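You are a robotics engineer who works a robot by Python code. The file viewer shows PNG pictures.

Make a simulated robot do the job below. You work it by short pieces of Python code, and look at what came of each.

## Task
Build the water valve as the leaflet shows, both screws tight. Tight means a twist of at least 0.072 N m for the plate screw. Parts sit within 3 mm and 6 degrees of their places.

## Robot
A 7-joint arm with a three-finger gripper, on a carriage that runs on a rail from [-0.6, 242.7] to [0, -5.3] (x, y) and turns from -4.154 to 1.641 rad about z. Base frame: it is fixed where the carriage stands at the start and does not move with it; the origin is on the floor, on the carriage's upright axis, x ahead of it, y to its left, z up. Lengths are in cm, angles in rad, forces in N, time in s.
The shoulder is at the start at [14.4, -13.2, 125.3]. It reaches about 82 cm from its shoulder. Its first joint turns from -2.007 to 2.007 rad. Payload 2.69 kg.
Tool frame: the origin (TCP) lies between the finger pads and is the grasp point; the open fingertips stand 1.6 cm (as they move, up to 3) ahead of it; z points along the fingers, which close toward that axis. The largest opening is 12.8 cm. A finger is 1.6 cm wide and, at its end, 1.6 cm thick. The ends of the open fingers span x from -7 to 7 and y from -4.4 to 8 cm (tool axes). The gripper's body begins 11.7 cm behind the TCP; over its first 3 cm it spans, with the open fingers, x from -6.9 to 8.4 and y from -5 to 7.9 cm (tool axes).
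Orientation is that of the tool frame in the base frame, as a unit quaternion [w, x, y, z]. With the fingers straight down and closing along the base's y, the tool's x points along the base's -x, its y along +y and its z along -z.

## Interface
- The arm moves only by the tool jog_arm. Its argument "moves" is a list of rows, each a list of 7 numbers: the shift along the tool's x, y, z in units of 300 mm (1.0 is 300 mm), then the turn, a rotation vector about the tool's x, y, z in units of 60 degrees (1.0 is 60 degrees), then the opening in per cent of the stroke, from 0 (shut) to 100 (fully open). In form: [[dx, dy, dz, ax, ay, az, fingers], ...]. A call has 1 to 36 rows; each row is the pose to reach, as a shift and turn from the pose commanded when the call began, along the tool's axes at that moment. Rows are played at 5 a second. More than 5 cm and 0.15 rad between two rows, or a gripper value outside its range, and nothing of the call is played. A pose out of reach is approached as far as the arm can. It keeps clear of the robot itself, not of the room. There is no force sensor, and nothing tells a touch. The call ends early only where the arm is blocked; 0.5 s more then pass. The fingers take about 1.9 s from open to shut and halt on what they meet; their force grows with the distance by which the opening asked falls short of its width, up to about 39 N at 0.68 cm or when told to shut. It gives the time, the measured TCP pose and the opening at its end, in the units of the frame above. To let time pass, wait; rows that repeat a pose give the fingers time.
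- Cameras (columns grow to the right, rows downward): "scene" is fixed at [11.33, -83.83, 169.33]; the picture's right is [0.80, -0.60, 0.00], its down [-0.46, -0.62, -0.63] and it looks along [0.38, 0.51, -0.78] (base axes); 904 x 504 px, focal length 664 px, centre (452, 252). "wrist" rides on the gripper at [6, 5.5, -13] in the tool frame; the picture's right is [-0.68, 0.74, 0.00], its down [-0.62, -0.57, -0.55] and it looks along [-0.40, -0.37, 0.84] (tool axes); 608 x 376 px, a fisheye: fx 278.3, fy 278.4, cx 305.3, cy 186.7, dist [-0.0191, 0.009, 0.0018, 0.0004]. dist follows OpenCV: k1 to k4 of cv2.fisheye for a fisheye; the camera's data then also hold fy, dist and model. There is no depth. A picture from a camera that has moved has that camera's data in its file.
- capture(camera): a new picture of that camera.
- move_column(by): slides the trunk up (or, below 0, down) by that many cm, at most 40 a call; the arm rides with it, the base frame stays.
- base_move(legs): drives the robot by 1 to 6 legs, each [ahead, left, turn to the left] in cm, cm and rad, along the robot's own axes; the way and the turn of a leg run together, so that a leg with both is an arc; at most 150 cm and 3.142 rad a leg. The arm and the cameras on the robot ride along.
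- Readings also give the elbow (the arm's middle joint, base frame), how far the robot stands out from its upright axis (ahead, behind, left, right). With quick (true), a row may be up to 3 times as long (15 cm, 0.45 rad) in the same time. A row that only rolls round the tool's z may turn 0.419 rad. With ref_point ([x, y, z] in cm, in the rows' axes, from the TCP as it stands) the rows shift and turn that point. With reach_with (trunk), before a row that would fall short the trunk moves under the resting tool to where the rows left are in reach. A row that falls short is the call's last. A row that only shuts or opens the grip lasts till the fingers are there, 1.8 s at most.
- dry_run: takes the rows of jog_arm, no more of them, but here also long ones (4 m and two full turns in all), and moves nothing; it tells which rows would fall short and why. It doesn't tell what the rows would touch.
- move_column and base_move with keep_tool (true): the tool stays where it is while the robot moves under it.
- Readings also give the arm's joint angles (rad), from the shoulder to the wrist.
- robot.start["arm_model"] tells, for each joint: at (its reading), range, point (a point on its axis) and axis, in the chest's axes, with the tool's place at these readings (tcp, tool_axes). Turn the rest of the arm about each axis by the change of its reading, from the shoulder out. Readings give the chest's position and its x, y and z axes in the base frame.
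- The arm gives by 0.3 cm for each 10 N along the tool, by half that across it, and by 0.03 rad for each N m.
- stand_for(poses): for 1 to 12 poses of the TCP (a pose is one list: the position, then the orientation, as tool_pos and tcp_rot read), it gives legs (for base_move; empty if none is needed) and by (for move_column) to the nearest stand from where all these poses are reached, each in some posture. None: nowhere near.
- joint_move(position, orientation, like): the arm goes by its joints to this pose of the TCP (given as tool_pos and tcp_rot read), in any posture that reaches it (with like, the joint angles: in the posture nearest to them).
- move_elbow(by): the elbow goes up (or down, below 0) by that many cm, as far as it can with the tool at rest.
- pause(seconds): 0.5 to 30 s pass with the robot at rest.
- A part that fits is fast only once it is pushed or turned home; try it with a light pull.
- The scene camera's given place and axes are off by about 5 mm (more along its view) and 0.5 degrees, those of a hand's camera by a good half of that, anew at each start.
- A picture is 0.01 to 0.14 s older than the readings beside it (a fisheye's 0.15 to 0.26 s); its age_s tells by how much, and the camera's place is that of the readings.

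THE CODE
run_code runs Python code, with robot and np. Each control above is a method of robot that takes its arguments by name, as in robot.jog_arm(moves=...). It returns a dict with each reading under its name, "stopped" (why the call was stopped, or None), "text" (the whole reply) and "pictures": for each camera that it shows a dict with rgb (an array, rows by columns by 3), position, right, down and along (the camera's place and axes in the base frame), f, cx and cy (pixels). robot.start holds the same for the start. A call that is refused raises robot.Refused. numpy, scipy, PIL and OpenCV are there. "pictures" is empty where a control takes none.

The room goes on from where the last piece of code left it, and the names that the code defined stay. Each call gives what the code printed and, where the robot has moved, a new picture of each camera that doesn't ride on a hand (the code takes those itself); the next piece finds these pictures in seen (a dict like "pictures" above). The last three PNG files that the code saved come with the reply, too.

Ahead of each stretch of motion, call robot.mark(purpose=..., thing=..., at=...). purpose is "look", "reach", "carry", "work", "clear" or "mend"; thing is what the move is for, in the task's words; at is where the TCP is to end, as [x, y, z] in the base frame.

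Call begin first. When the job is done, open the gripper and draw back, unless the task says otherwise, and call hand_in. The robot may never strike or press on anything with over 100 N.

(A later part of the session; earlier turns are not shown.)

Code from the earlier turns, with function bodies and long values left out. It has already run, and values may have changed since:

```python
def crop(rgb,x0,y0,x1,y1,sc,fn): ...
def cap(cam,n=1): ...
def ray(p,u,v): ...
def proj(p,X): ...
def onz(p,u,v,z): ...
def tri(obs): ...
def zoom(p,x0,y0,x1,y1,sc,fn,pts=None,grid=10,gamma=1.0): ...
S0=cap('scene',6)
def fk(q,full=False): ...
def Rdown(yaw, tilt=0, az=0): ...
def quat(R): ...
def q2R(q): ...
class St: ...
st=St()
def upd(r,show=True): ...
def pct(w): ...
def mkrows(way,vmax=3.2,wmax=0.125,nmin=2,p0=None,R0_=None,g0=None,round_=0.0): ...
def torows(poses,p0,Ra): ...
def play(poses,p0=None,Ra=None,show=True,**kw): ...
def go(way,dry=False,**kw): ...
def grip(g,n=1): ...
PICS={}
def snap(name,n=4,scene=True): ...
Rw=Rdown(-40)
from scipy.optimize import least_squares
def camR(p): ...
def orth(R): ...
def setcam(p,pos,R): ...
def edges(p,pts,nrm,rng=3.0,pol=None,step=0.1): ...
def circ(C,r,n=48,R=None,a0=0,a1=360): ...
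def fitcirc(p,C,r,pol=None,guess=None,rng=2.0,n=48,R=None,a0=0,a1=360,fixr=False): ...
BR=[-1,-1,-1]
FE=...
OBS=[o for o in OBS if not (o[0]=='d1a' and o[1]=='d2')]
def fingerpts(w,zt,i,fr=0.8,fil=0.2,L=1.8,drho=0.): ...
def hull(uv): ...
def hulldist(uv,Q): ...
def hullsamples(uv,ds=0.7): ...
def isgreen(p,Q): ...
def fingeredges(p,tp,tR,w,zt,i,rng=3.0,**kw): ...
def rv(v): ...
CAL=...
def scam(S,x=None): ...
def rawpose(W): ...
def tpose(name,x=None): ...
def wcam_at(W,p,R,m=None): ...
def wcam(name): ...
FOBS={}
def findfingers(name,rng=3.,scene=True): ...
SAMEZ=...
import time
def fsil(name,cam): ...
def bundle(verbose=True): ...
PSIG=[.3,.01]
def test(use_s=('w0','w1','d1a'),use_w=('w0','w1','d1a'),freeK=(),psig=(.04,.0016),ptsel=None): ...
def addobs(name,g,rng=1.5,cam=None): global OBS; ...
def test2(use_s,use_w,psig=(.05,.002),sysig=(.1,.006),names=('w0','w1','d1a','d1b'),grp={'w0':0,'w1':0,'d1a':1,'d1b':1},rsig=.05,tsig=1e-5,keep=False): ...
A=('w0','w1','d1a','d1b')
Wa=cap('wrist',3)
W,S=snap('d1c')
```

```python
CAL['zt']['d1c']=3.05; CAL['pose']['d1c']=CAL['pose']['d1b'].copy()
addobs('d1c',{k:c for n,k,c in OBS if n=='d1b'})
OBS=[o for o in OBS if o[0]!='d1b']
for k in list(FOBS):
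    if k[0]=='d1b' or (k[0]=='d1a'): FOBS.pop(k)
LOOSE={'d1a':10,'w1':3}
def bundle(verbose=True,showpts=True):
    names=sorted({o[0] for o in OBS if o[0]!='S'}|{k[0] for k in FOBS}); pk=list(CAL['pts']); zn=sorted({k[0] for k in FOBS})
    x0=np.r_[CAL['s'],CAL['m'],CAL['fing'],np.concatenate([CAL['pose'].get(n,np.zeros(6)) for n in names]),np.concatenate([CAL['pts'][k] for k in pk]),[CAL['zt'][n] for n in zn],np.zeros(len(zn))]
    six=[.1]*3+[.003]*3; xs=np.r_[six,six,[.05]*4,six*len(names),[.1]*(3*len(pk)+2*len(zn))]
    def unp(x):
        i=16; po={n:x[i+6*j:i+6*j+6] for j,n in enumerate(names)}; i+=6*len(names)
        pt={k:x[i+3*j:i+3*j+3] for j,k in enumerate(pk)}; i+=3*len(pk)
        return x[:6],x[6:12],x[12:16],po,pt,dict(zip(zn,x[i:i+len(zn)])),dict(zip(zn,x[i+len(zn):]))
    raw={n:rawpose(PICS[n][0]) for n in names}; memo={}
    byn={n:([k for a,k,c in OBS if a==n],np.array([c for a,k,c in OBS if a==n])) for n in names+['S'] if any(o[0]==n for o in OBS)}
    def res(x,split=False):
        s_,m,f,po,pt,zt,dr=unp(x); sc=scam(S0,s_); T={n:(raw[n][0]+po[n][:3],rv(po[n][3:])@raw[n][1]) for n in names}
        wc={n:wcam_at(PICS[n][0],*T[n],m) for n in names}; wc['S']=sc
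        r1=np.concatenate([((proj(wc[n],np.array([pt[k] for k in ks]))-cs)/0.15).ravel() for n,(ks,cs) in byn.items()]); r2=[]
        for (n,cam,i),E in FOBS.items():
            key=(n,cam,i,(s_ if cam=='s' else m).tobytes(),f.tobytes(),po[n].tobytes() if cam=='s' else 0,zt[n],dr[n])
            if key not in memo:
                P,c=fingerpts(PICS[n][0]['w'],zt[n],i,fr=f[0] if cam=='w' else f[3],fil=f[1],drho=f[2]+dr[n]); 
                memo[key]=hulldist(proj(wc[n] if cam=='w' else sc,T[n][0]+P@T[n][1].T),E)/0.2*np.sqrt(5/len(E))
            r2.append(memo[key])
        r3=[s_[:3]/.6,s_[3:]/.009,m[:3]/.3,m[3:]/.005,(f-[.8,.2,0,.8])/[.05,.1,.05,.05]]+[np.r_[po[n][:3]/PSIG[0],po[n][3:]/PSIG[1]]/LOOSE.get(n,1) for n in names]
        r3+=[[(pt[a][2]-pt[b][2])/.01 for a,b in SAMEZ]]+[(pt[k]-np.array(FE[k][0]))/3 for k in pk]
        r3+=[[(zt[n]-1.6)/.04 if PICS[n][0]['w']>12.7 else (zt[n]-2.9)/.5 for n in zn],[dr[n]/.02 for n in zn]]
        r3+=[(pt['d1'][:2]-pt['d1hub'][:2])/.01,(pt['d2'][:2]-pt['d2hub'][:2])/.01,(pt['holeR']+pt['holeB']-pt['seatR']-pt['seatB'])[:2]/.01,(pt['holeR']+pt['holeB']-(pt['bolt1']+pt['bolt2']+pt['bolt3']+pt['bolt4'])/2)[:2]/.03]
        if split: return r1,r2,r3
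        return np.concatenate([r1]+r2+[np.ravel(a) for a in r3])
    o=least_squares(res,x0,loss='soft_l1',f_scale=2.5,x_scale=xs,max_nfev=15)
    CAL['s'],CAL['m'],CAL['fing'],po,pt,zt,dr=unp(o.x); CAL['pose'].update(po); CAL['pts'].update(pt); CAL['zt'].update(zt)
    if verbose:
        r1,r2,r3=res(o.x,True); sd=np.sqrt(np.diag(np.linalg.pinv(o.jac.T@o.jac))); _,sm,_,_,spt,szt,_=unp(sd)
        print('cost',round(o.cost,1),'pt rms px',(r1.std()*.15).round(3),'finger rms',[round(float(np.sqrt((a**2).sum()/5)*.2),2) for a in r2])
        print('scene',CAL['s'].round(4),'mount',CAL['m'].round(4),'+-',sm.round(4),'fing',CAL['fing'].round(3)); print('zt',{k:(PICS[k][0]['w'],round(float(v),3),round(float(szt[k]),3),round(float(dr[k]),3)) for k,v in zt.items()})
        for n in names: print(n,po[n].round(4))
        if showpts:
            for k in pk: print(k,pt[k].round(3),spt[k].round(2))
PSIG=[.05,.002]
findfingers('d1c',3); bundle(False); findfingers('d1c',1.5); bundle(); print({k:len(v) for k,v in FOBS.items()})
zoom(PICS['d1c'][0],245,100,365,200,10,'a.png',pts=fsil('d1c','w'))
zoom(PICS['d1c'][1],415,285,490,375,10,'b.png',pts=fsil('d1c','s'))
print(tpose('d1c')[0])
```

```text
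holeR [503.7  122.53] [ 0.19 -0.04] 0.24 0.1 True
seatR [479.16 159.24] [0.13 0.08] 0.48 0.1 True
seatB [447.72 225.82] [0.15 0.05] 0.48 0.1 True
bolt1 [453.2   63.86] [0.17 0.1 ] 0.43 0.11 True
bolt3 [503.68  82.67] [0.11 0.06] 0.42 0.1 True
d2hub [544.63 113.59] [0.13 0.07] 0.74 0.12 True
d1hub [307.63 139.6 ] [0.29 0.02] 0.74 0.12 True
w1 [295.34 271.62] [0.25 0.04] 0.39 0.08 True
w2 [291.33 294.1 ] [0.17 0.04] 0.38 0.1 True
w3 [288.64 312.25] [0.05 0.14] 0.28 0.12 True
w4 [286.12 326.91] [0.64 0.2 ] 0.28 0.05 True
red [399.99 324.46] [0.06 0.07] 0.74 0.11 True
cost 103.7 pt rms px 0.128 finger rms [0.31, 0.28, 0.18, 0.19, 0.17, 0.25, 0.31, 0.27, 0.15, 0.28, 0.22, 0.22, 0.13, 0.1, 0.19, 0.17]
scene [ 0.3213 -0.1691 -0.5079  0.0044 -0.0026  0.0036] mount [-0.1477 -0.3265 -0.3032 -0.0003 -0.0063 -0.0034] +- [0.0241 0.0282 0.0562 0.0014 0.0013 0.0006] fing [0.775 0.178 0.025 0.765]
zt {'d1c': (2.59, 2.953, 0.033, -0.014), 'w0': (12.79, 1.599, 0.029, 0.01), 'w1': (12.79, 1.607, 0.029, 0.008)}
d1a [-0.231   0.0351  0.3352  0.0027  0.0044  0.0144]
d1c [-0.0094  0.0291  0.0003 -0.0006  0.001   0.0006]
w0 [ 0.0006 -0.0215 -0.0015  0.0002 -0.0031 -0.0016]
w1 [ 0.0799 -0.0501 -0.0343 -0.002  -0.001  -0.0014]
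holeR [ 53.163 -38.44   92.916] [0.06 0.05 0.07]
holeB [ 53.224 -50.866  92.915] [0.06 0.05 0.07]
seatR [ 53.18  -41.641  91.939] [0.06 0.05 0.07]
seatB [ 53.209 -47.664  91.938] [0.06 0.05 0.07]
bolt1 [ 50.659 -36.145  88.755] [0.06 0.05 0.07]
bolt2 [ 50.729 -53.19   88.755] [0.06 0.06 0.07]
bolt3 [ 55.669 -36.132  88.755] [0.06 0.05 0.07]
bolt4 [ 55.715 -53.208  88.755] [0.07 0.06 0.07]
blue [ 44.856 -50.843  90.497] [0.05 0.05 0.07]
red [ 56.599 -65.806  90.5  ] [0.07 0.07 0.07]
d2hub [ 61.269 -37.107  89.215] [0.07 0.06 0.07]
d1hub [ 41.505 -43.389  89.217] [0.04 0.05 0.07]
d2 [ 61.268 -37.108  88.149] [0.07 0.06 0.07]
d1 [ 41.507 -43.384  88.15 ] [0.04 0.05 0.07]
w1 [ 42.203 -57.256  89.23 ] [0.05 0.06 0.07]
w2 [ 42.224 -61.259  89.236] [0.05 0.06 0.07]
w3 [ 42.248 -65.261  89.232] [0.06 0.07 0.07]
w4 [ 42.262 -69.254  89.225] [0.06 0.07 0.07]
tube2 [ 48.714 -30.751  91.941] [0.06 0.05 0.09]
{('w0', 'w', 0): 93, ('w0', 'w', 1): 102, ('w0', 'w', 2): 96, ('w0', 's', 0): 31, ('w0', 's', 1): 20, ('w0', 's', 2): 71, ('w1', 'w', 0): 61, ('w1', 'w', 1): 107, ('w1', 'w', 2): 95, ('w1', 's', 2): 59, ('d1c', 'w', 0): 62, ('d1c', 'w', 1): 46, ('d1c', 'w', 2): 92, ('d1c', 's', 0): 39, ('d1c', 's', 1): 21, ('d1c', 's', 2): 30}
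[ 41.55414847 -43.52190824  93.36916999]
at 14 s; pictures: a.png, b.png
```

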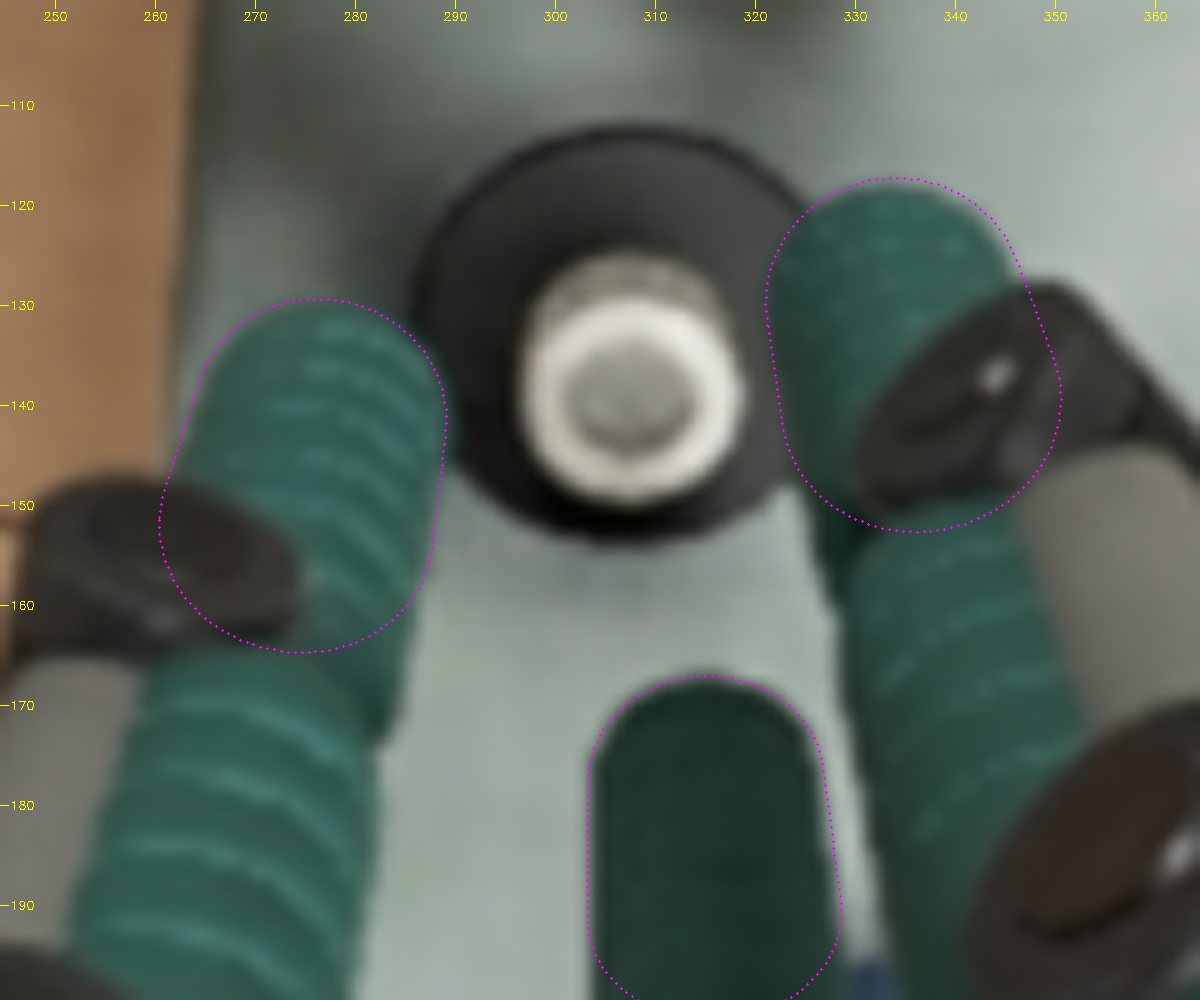

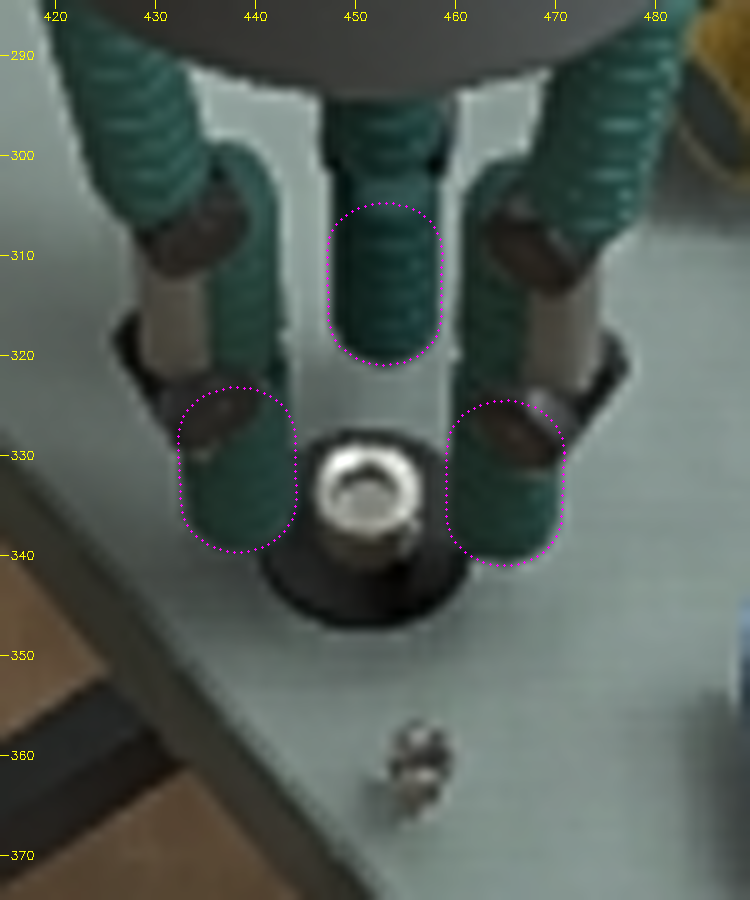

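```python
sc0=scam(S0); PT_=CAL['pts']
for k in ['seatR','seatB']:
    C=PT_[k].copy(); C[2]=92.915
    c,rr,e,P=fitcirc(sc0,C,1.72,[1,1,1],a0=-20,a1=130); print(k,'recess',c-proj(sc0,C),rr,e)
    c,rr,e,P=fitcirc(wcam('d1c'),C,1.72,[1,1,1],a0=-110,a1=30); print(k,'recess',c-proj(wcam('d1c'),C),rr,e)
RAD={'d1':1.62,'d2':1.62,'seatR':.475,'seatB':.475,'holeR':.24,'holeB':.24,'d1hub':.74,'d2hub':.74,'w1':.4,'w2':.4,'w3':.27,'w4':.27,'bolt1':.425,'bolt2':.425,'bolt3':.425,'bolt4':.425,'blue':.8,'red':.78,'tube2':.76}
LIVE=set(RAD)
def locate(name,verbose=True,use=None):
    """refine the tool pose of a snap on the fixed features"""
    W=PICS[name][0]; CAL['pose'][name]=np.zeros(6); found={}
    for rng in (2.5,1.3):
        c_=wcam(name); found={}
        for k in sorted(use or LIVE):
            C=CAL['pts'][k]; c0=proj(c_,C)
            if not(25<c0[0]<585 and 8<c0[1]<355): continue
            P=proj(c_,circ(C,RAD[k]*1.15,12)); gi,V=isgreen(W,np.vstack([P,[c0]]))
            if gi.any(): continue
            c,rr,e,P=fitcirc(c_,C,RAD[k],FE[k][2],rng=rng)
            if e<0.2 and abs(rr/RAD[k]-1)<0.22 and np.linalg.norm(c-c0)<rng+1: found[k]=c
        ks=list(found)
        if not ks: break
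        X=np.array([CAL['pts'][k] for k in ks]); U=np.array([found[k] for k in ks])
        def res(x): return np.r_[((proj(wcam_at(W,*tpose(name,x)),X)-U)/0.17).ravel(),x[:3]/.045,x[3:]/.002]
        o=least_squares(res,CAL['pose'][name],loss='soft_l1',f_scale=2,x_scale=[.1]*3+[.003]*3); CAL['pose'][name]=o.x
    W['found']=found; p,R=tpose(name)
    if verbose: print(name,'est',p.round(3),'axis',R[:,2].round(4),'corr',CAL['pose'][name].round(4),{k:float(np.linalg.norm(proj(wcam(name),CAL['pts'][k])-c).round(2)) for k,c in found.items()})
    return p,R
def look(name,n=3,wait=True,loc=True):
    if wait: upd(robot.pause(seconds=0.5),False)
    W,S=snap(name,n); CAL['zt'][name]=2.95
    st.p,st.R=locate(name) if loc else tpose(name)
    return wcam(name),scam(S)
st.p,st.R=tpose('d1c')
go([([41.505,-43.387,91.58],Rw,None)],vmax=1.5)
grip(pct(1.1))
LIVE-={'d1','d1hub'}
W,S=look('d1g'); print(st.w)
zoom(W,245,100,365,200,10,'a.png',pts=fsil('d1g','w'))
zoom(S,415,295,490,375,10,'b.png',pts=fsil('d1g','s'))
```

```text
seatR recess [0.09002218 0.21244635] 1.6772757875462012 0.10461479381100461
seatR recess [-0.1556766 -0.1627959] 1.6731452931575812 0.09421999689847924
seatB recess [-0.13250715  0.48916413] 1.6962974186931545 0.10107055932476877
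seatB recess [-0.00852218 -0.45937914] 1.6830685192224861 0.09804273766653038
t 14.6 p [41.43, -43.35, 91.58] rot [0.001, 0.342, 0.94, 0.001] w 2.59 q [-0.012, 0.019, 0.731, 1.981, -0.12, 0.496, -0.187] chest [-0.02, -4.99, 120.3] stop None
t 15.7 p [41.41, -43.37, 91.59] rot [0.0, 0.342, 0.94, -0.003] w 1.37 q [-0.019, 0.021, 0.73, 1.983, -0.14, 0.492, -0.164] chest [-0.03, -4.99, 120.3] stop None
d1g est [ 41.412 -43.376  91.597] axis [-0.0025 -0.008  -1.    ] corr [-0.0156 -0.0571  0.0174 -0.0019  0.0006  0.    ] {'bolt1': 0.1, 'bolt3': 0.0, 'd2hub': 0.18, 'holeR': 0.05, 'seatB': 0.15, 'seatR': 0.07, 'w1': 0.19, 'w2': 0.13, 'w3': 0.12}
1.37
at 16 s; pictures: scene, a.png, b.png
```

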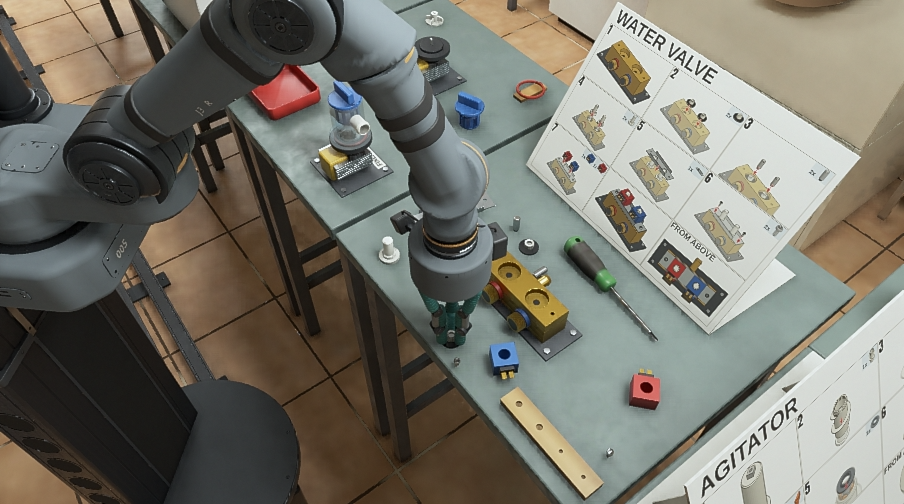

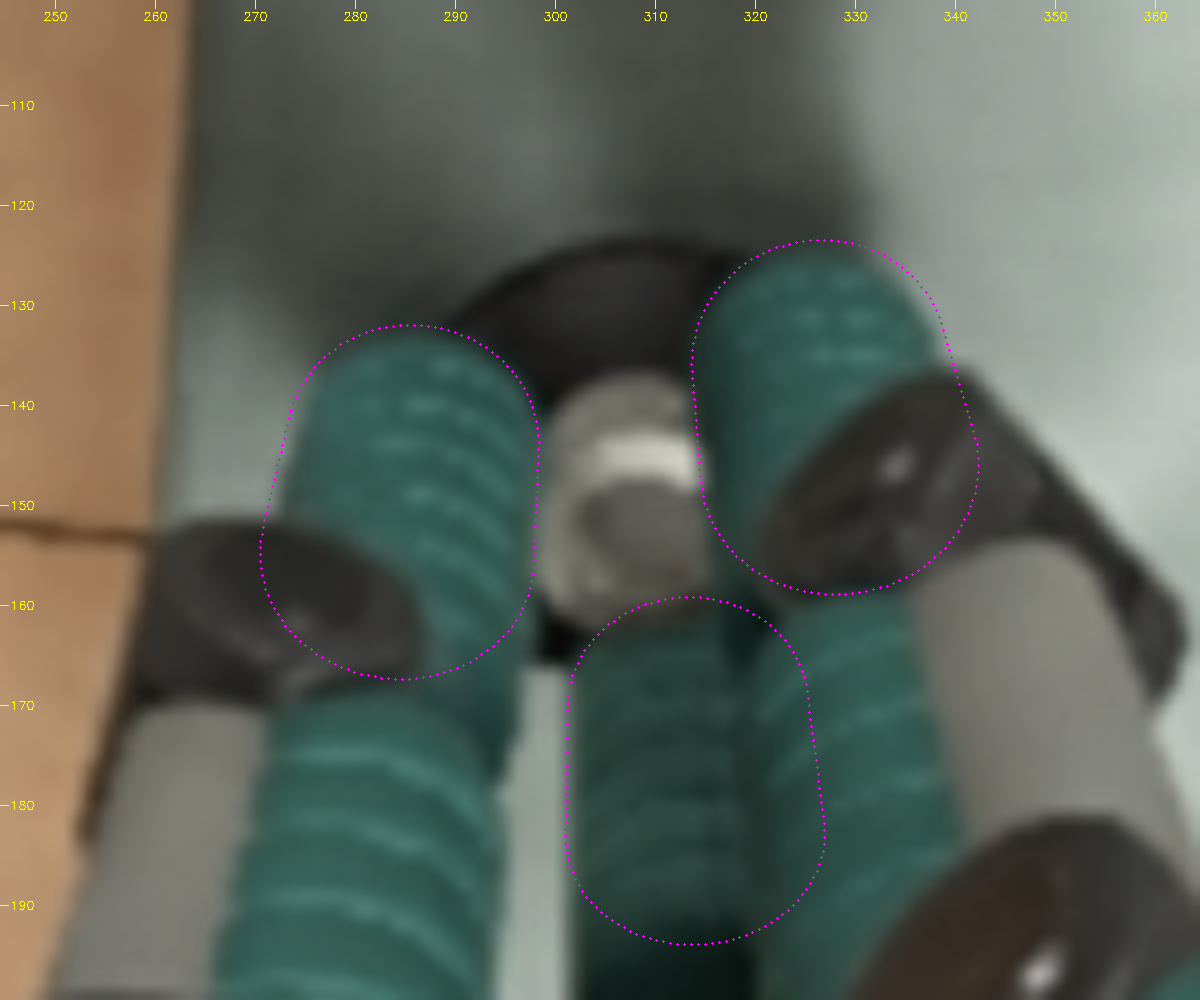

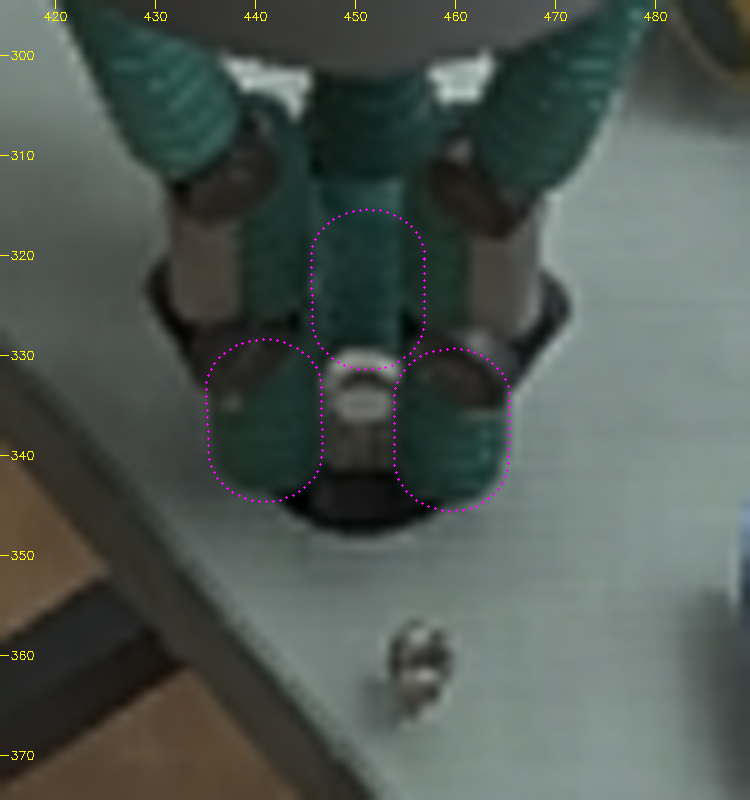

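```python
SR=CAL['pts']['seatR'].copy(); SB=CAL['pts']['seatB'].copy()
robot.mark(purpose='carry',thing='first diaphragm',at=[53.18,-41.64,95.8])
go([([41.8,-43.3,96.0],Rw,None),([44.5,-42.9,98.0],Rw,None),([51.5,-41.9,98.0],Rw,None),([SR[0],SR[1],97.0],Rw,None)],vmax=2.6)
W,S=look('d1p')
def tw(X): return st.p+np.asarray(X,float)@st.R.T
D=tw(circ([0,0,3.45],1.62)); Rm=circ([SR[0],SR[1],92.92],1.68)
print(tw([0,0,3.6]),SR)
zoom(W,245,90,365,200,10,'a.png',pts=np.vstack([proj(W,D),proj(W,Rm)]))
zoom(S,470,225,560,320,10,'b.png',pts=np.vstack([proj(S,D),proj(S,Rm)]))
```

```text
t 18.5 p [53.17, -41.73, 97.14] rot [0.002, 0.342, 0.94, 0.001] w 1.4 q [-0.126, -0.045, 0.798, 1.494, -0.26, 0.99, -0.145] chest [-0.04, -4.98, 120.3] stop None
d1p est [ 53.24  -41.674  97.106] axis [ 0.0037 -0.0005 -1.    ] corr [ 0.0492  0.0564 -0.0043 -0.0007  0.      0.0012] {'blue': 0.21, 'bolt1': 0.13, 'bolt3': 0.05, 'd2': 0.02, 'd2hub': 0.05, 'holeB': 0.06, 'holeR': 0.05, 'w1': 0.23}
[ 53.25351215 -41.67608828  93.50570182] [ 53.17967463 -41.64126854  91.93932143]
at 19 s; pictures: scene, a.png, b.png
```

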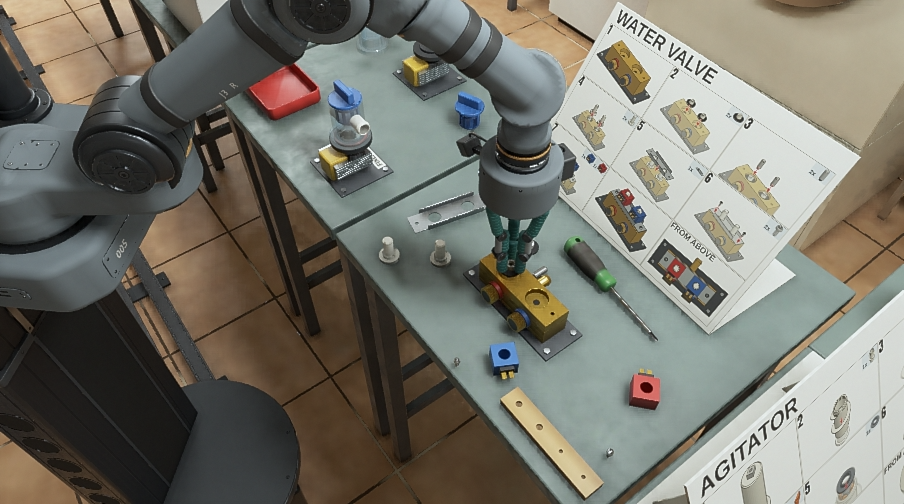

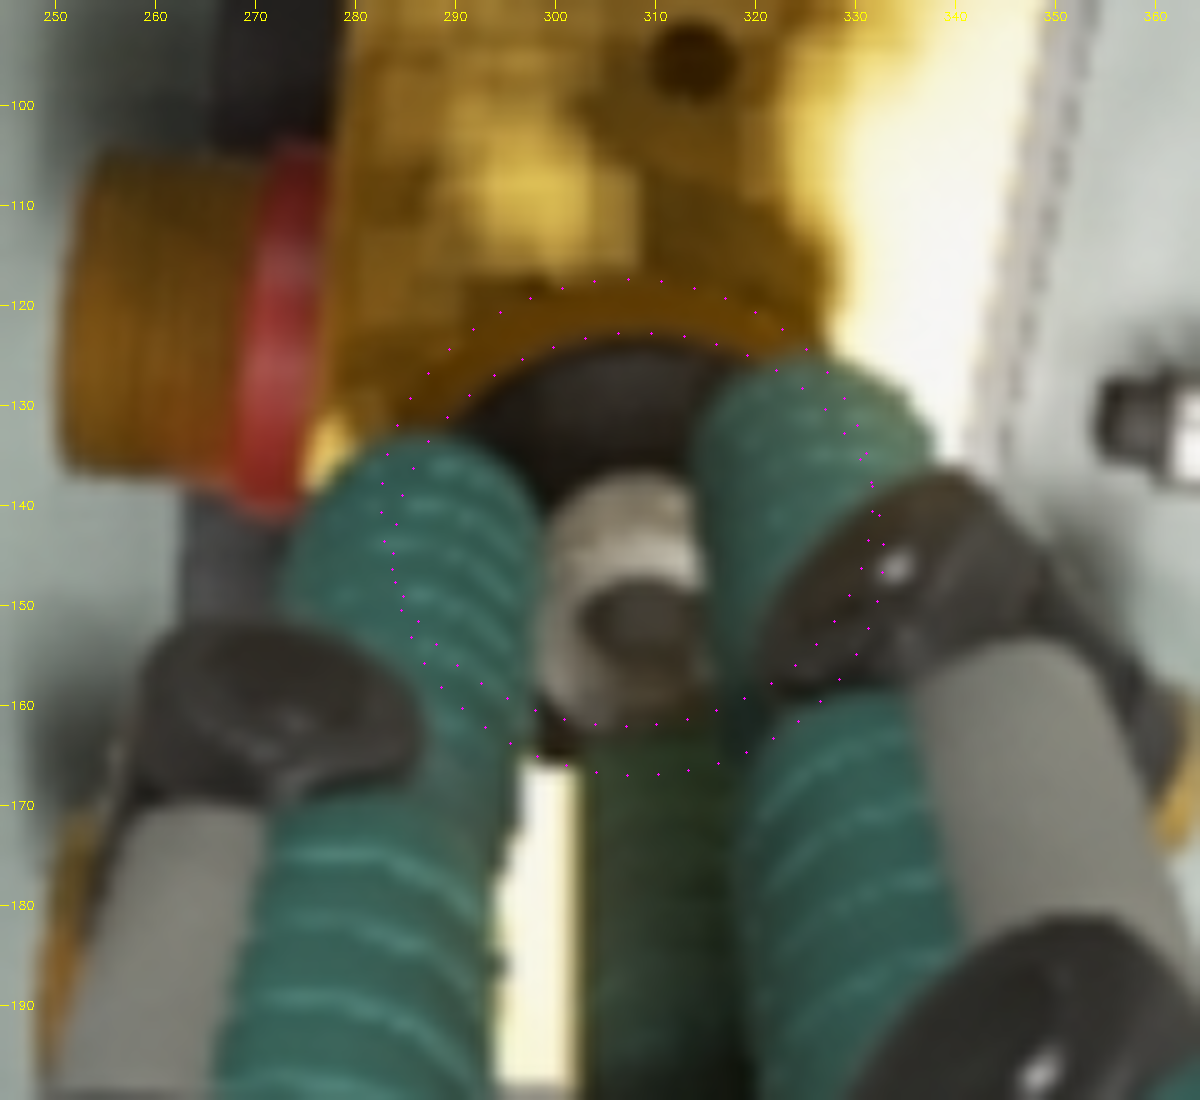

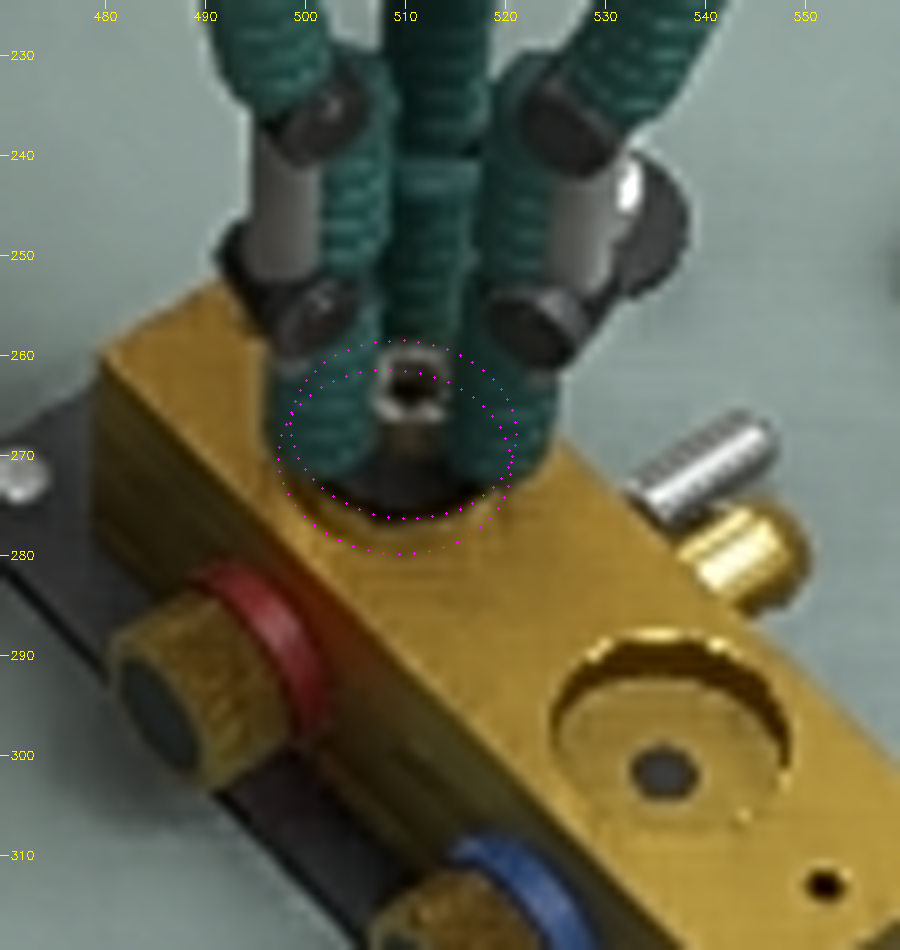

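```python
go([([SR[0],SR[1],96.8],Rw,None),([SR[0],SR[1],95.8],Rw,None)],vmax=0.5)
W,S=look('d1q')
D=tw(circ([0,0,3.45],1.62))
zoom(W,245,90,365,200,10,'a.png',pts=np.vstack([proj(W,D)]))
zoom(S,470,225,560,320,10,'b.png',pts=np.vstack([proj(S,D)]))
```

```text
t 20.1 p [53.14, -41.68, 95.95] rot [0.001, 0.343, 0.939, 0.001] w 1.4 q [-0.126, -0.044, 0.822, 1.504, -0.248, 0.948, -0.133] chest [-0.04, -4.98, 120.3] stop None
d1q est [ 53.173 -41.589  95.852] axis [ 0.0023 -0.0004 -1.    ] corr [ 0.0254  0.0161  0.0112 -0.001   0.0015  0.0006] {'blue': 0.13, 'bolt1': 0.17, 'bolt3': 0.13, 'd2': 0.08, 'd2hub': 0.07, 'holeB': 0.18, 'holeR': 0.09, 'w1': 0.11}
at 21 s; pictures: scene, a.png, b.png
```

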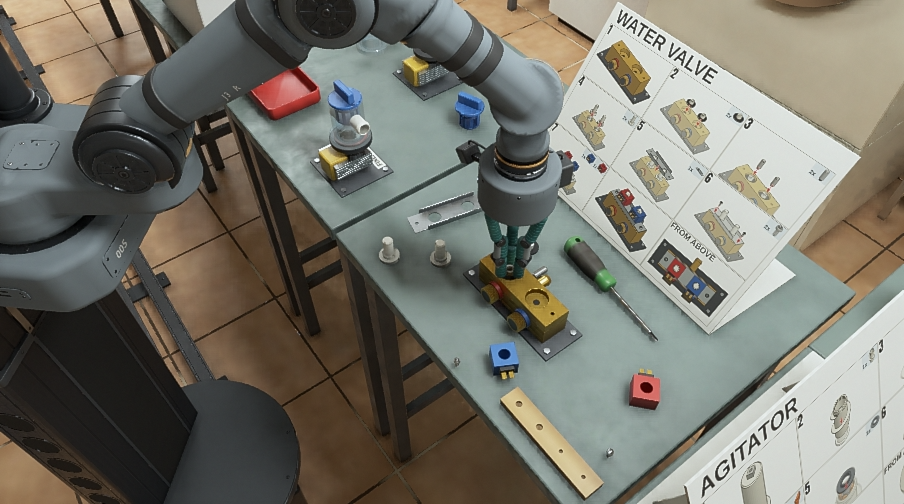

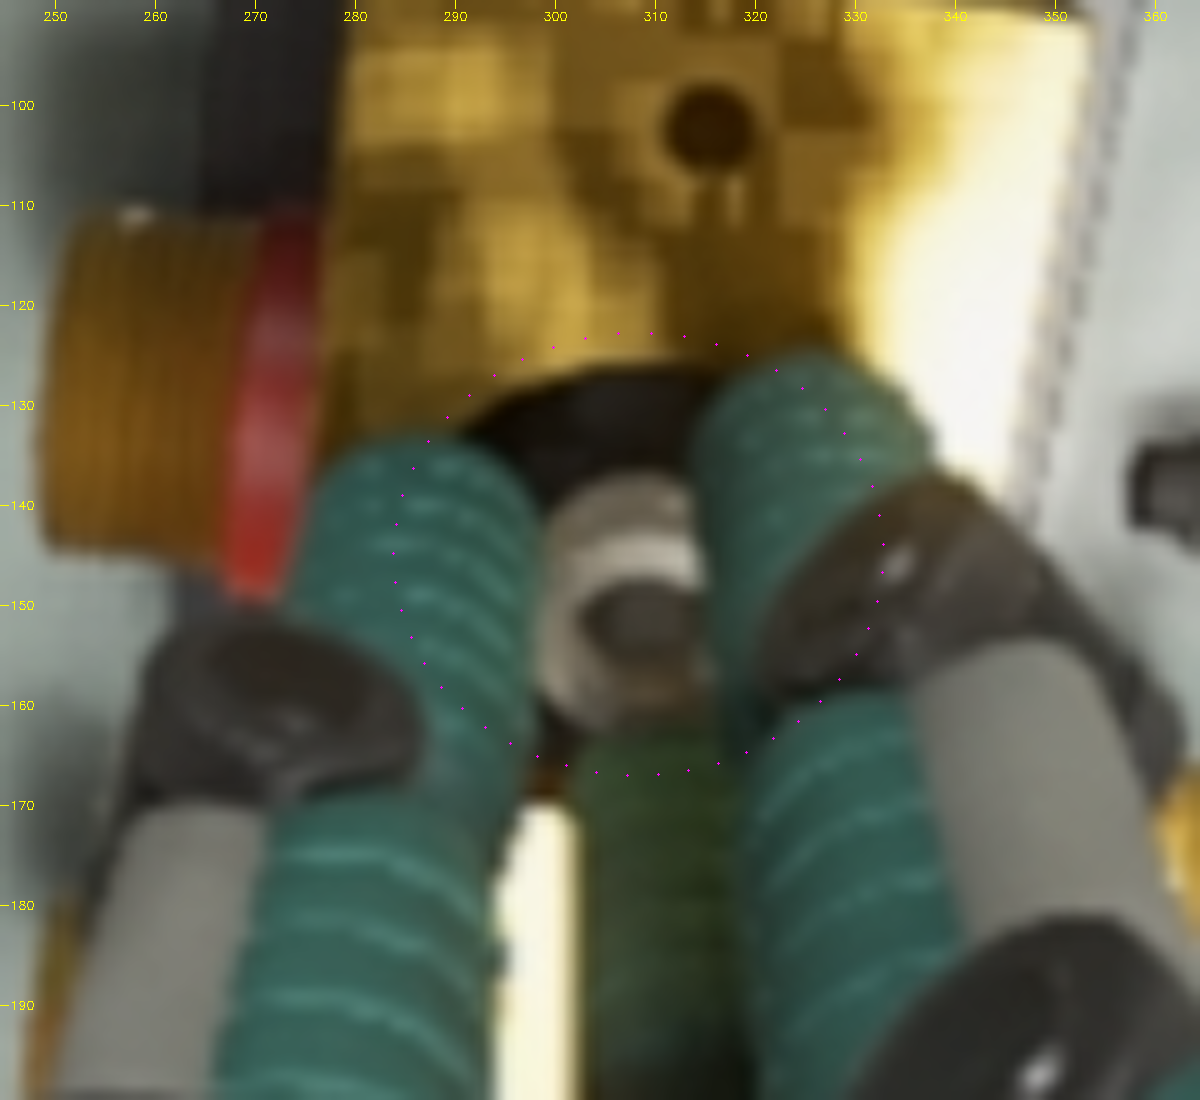

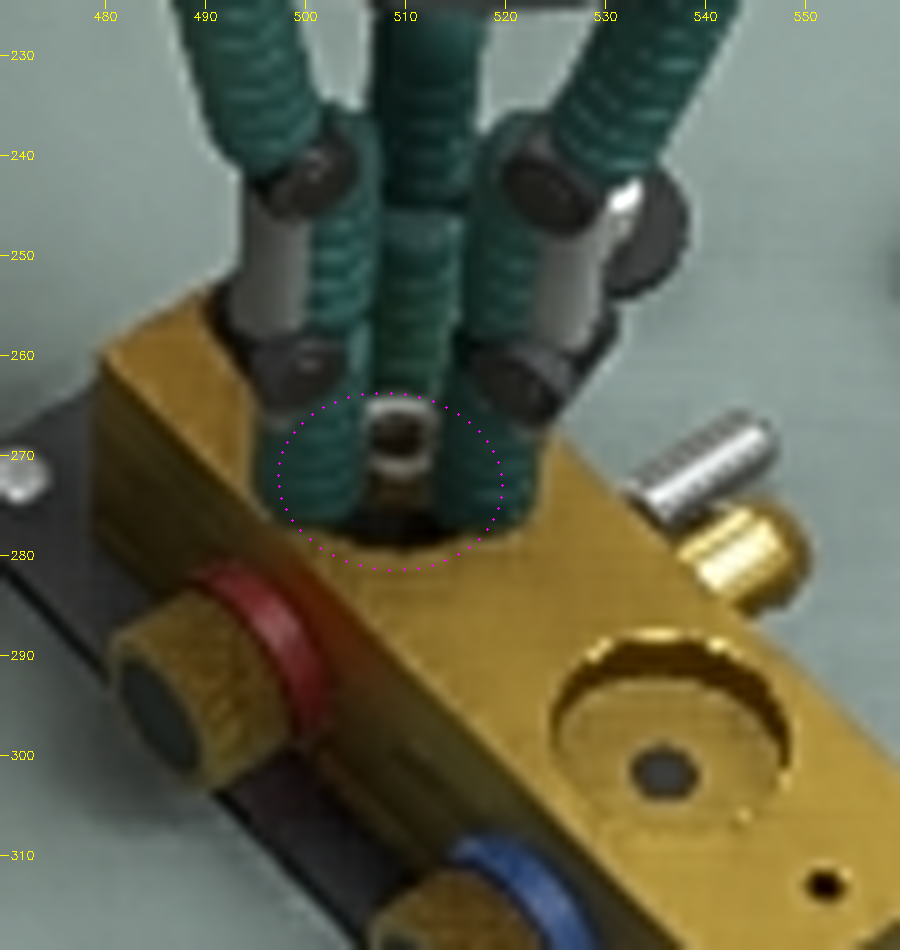

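```python
robot.mark(purpose='clear',thing='first diaphragm',at=[53.18,-41.64,98.0])
grip(pct(2.0))
D2=CAL['pts']['d2'].copy(); LIVE-={'seatR'}
robot.mark(purpose='reach',thing='second diaphragm',at=[D2[0],D2[1],91.55])
way=[([SR[0],SR[1],97.5],Rw,None),([55,-40.6,98.3],Rw,pct(2.3)),([59.5,-38,97.8],Rw,pct(2.4)),([D2[0],D2[1],95.5],Rw,None),([D2[0],D2[1],93.3],Rw,None)]
go(way,dry=True); go(way,vmax=2.4)
W,S=look('d2a')
hub=circ([SR[0],SR[1],91.93+1.21],.74)
zoom(W,120,60,420,260,5,'a.png',pts=proj(W,hub))
zoom(S,470,215,570,320,10,'b.png',pts=proj(S,hub))
```

```text
t 21.2 p [53.17, -41.66, 96.02] rot [-0.001, 0.342, 0.94, 0.0] w 1.98 q [-0.127, -0.044, 0.829, 1.489, -0.257, 0.967, -0.136] chest [-0.07, -4.95, 120.3] stop None
7 rows; every row is in reach
t 23.3 p [61.14, -37.11, 93.13] rot [0.0, 0.343, 0.939, 0.001] w 2.35 q [-0.232, -0.073, 1.042, 1.148, -0.298, 1.115, -0.045] chest [-0.0, -4.99, 120.3] stop None
d2a est [ 61.156 -36.998  93.124] axis [ 0.0013  0.0017 -1.    ] corr [ 0.0091  0.0799 -0.0398 -0.0016  0.0008 -0.    ] {'blue': 0.14, 'bolt1': 0.1, 'bolt3': 0.12, 'd2hub': 0.13, 'holeR': 0.21, 'red': 0.25, 'tube2': 0.31, 'w1': 0.16, 'w2': 0.15}
at 24 s; pictures: scene, a.png, b.png
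```

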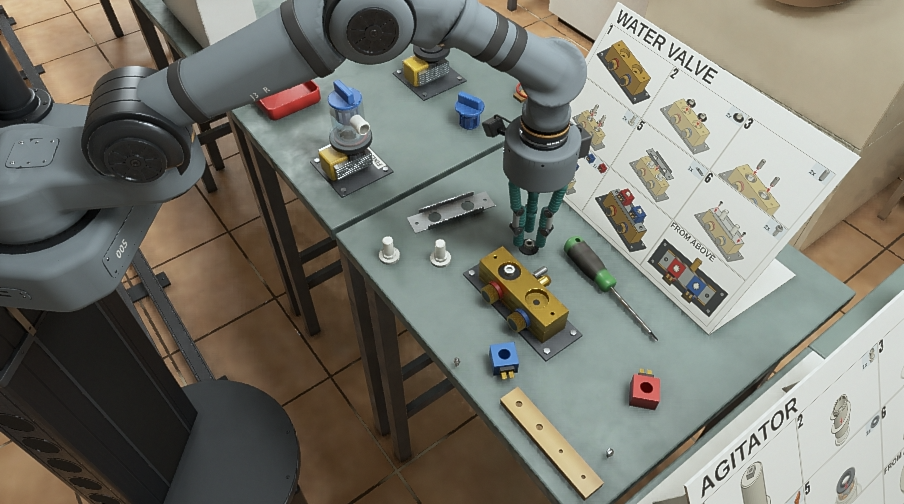

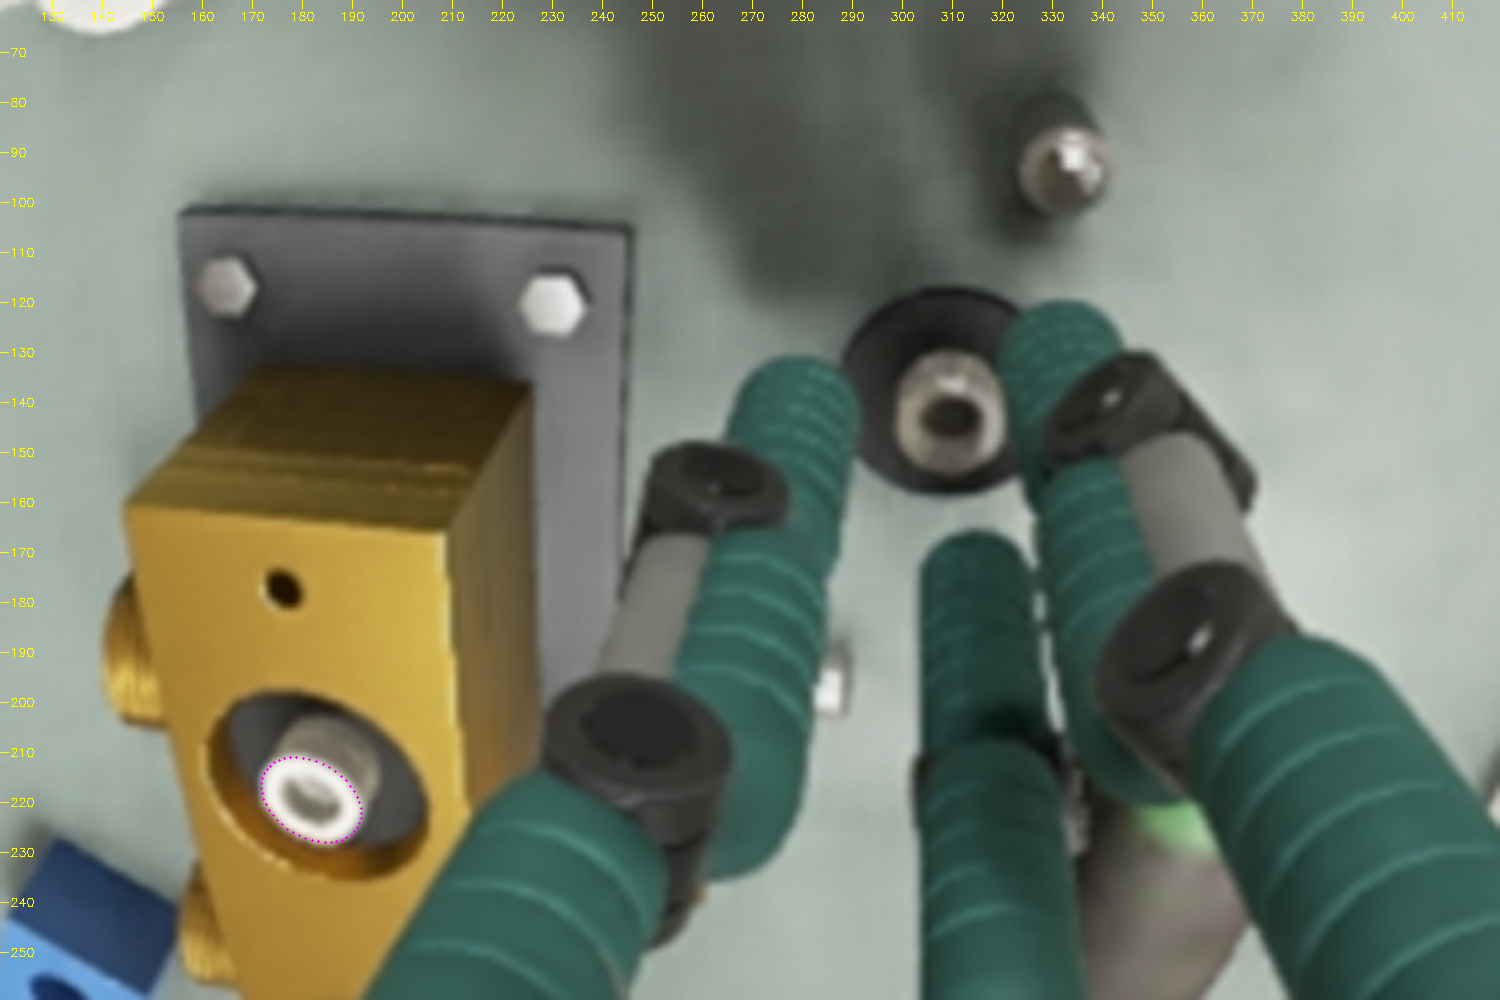

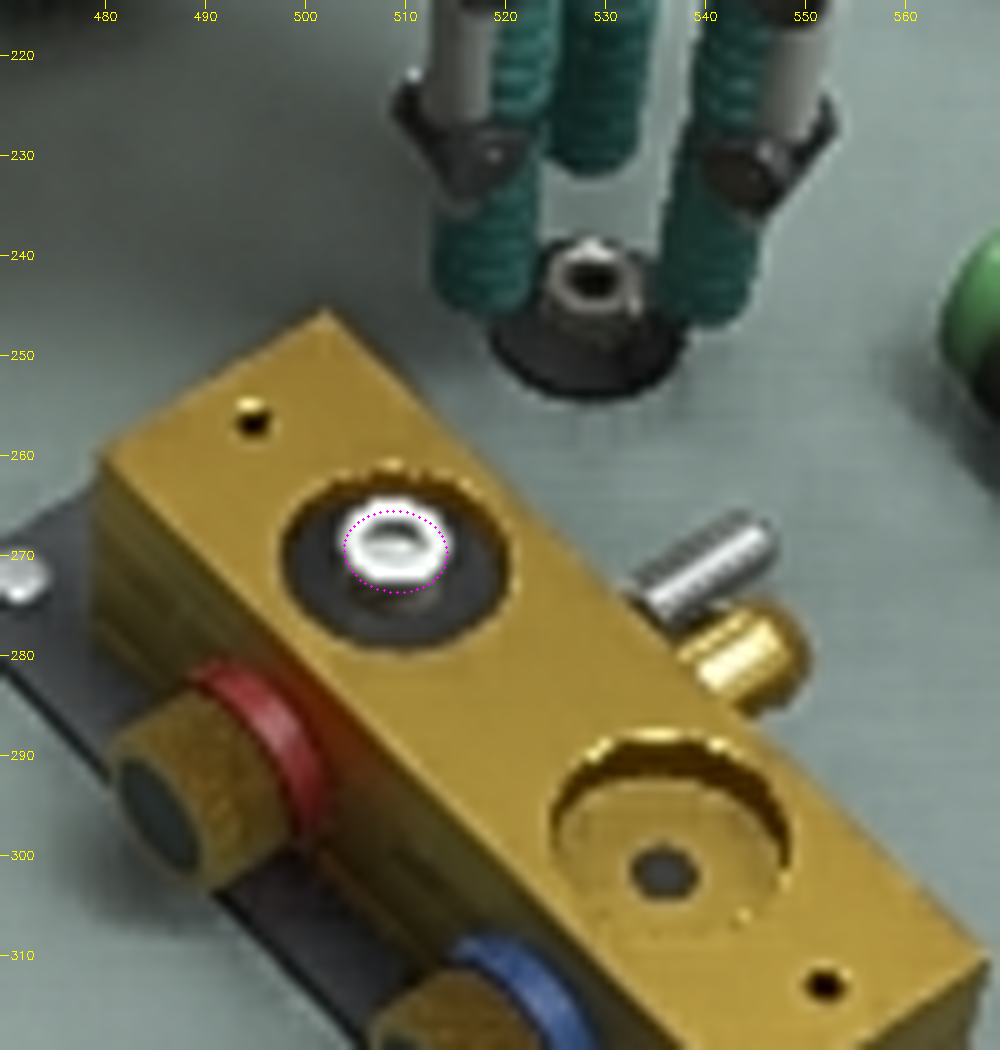

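```python
for n in ['d1g','d1p','d1q','d2a']:
    OBS=[o for o in OBS if o[0]!=n]+[(n,k,c) for k,c in PICS[n][0]['found'].items()]
CAL['zt']['d2a']=2.93; findfingers('d2a',2)
t0=time.time(); bundle(); print(time.time()-t0)
SR=CAL['pts']['seatR'].copy(); SB=CAL['pts']['seatB'].copy()
W=wcam('d2a'); S=scam(PICS['d2a'][1])
def tricirc(cams,C,r,pol,rng=1.5,**kw):
    obs=[]
    for c_ in cams:
        c,rr,e,P=fitcirc(c_,C,r,pol,rng=rng,**kw); obs.append((c_,*c)); print('  ',c.round(2),round(rr,3),round(e,2))
    X,rs=tri(obs); print('  ->',X.round(3),rs); return X
HR=tricirc([W,S],[SR[0],SR[1],93.2],.74,BR)
print('plunger top',tri([(W,332.5,93.7),(scam(S0),516.3,217.4),(wcam('d1c'),576,78.5),(wcam('d1a'),539.2,74.2)]))
zoom(wcam('d1c'),540,55,595,100,14,'a.png')
zoom(W,310,65,355,115,14,'b.png')
zoom(wcam('d1p'),330,105,420,175,14,'c.png')
```

```text
cost 158.4 pt rms px 0.115 finger rms [0.33, 0.29, 0.19, 0.19, 0.16, 0.25, 0.33, 0.29, 0.16, 0.28, 0.19, 0.21, 0.12, 0.11, 0.2, 0.18, 0.56, 0.25, 0.28, 0.15, 0.2, 0.43]
scene [ 0.2889 -0.1585 -0.5679  0.0051 -0.0027  0.0027] mount [-0.1653 -0.3017 -0.3056  0.001  -0.0058 -0.0026] +- [0.0188 0.0202 0.0489 0.0011 0.001  0.0005] fing [0.776 0.201 0.014 0.768]
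zt {'d1c': (2.59, 2.948, 0.033, -0.006), 'd2a': (2.35, 2.945, 0.033, -0.027), 'w0': (12.79, 1.599, 0.029, 0.018), 'w1': (12.79, 1.606, 0.029, 0.015)}
d1a [-0.2437  0.0277  0.3406  0.0035  0.003   0.0139]
d1c [-0.0191  0.0248  0.014   0.0003 -0.0001 -0.    ]
d1g [-0.0238 -0.062   0.0313 -0.001  -0.0005 -0.0007]
d1p [ 0.0327  0.0328 -0.0006 -0.0001 -0.0005  0.0007]
d1q [ 0.0089 -0.0086  0.0173 -0.0003  0.001  -0.    ]
d2a [-0.018   0.0332 -0.0403 -0.0001  0.001  -0.0002]
w0 [ 0.0103 -0.0178 -0.0216  0.0015 -0.0037 -0.0021]
w1 [ 0.0899 -0.0418 -0.0557 -0.0009 -0.0018 -0.002 ]
holeR [ 53.159 -38.46   92.945] [0.02 0.02 0.05]
holeB [ 53.189 -50.875  92.947] [0.03 0.03 0.05]
seatR [ 53.163 -41.658  91.978] [0.03 0.02 0.05]
seatB [ 53.186 -47.675  91.977] [0.03 0.03 0.05]
bolt1 [ 50.65  -36.166  88.803] [0.02 0.02 0.05]
bolt2 [ 50.698 -53.194  88.802] [0.03 0.03 0.05]
bolt3 [ 55.655 -36.159  88.803] [0.03 0.03 0.05]
bolt4 [ 55.68  -53.217  88.802] [0.04 0.04 0.05]
blue [ 44.842 -50.846  90.534] [0.03 0.03 0.05]
red [ 56.555 -65.807  90.535] [0.04 0.04 0.05]
d2hub [ 61.246 -37.138  89.256] [0.03 0.03 0.05]
d1hub [ 41.5   -43.386  89.257] [0.02 0.03 0.05]
d2 [ 61.246 -37.14   88.196] [0.03 0.03 0.05]
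d1 [ 41.501 -43.382  88.196] [0.02 0.03 0.05]
w1 [ 42.178 -57.237  89.255] [0.03 0.03 0.05]
w2 [ 42.194 -61.242  89.26 ] [0.03 0.04 0.05]
w3 [ 42.212 -65.247  89.26 ] [0.03 0.04 0.05]
w4 [ 42.224 -69.236  89.251] [0.04 0.05 0.05]
tube2 [ 48.703 -30.791  92.001] [0.03 0.03 0.05]
3.078227996826172
   [181.62 219.56] 0.751 0.11
   [509.06 268.58] 0.773 0.09
  -> [ 53.223 -41.556  93.281] [0.007, 0.007]
plunger top (array([ 61.97216733, -33.03820995,  90.89036681]), [0.011, 0.072, 0.055, 0.028])
at 24 s; pictures: a.png, b.png, c.png
```

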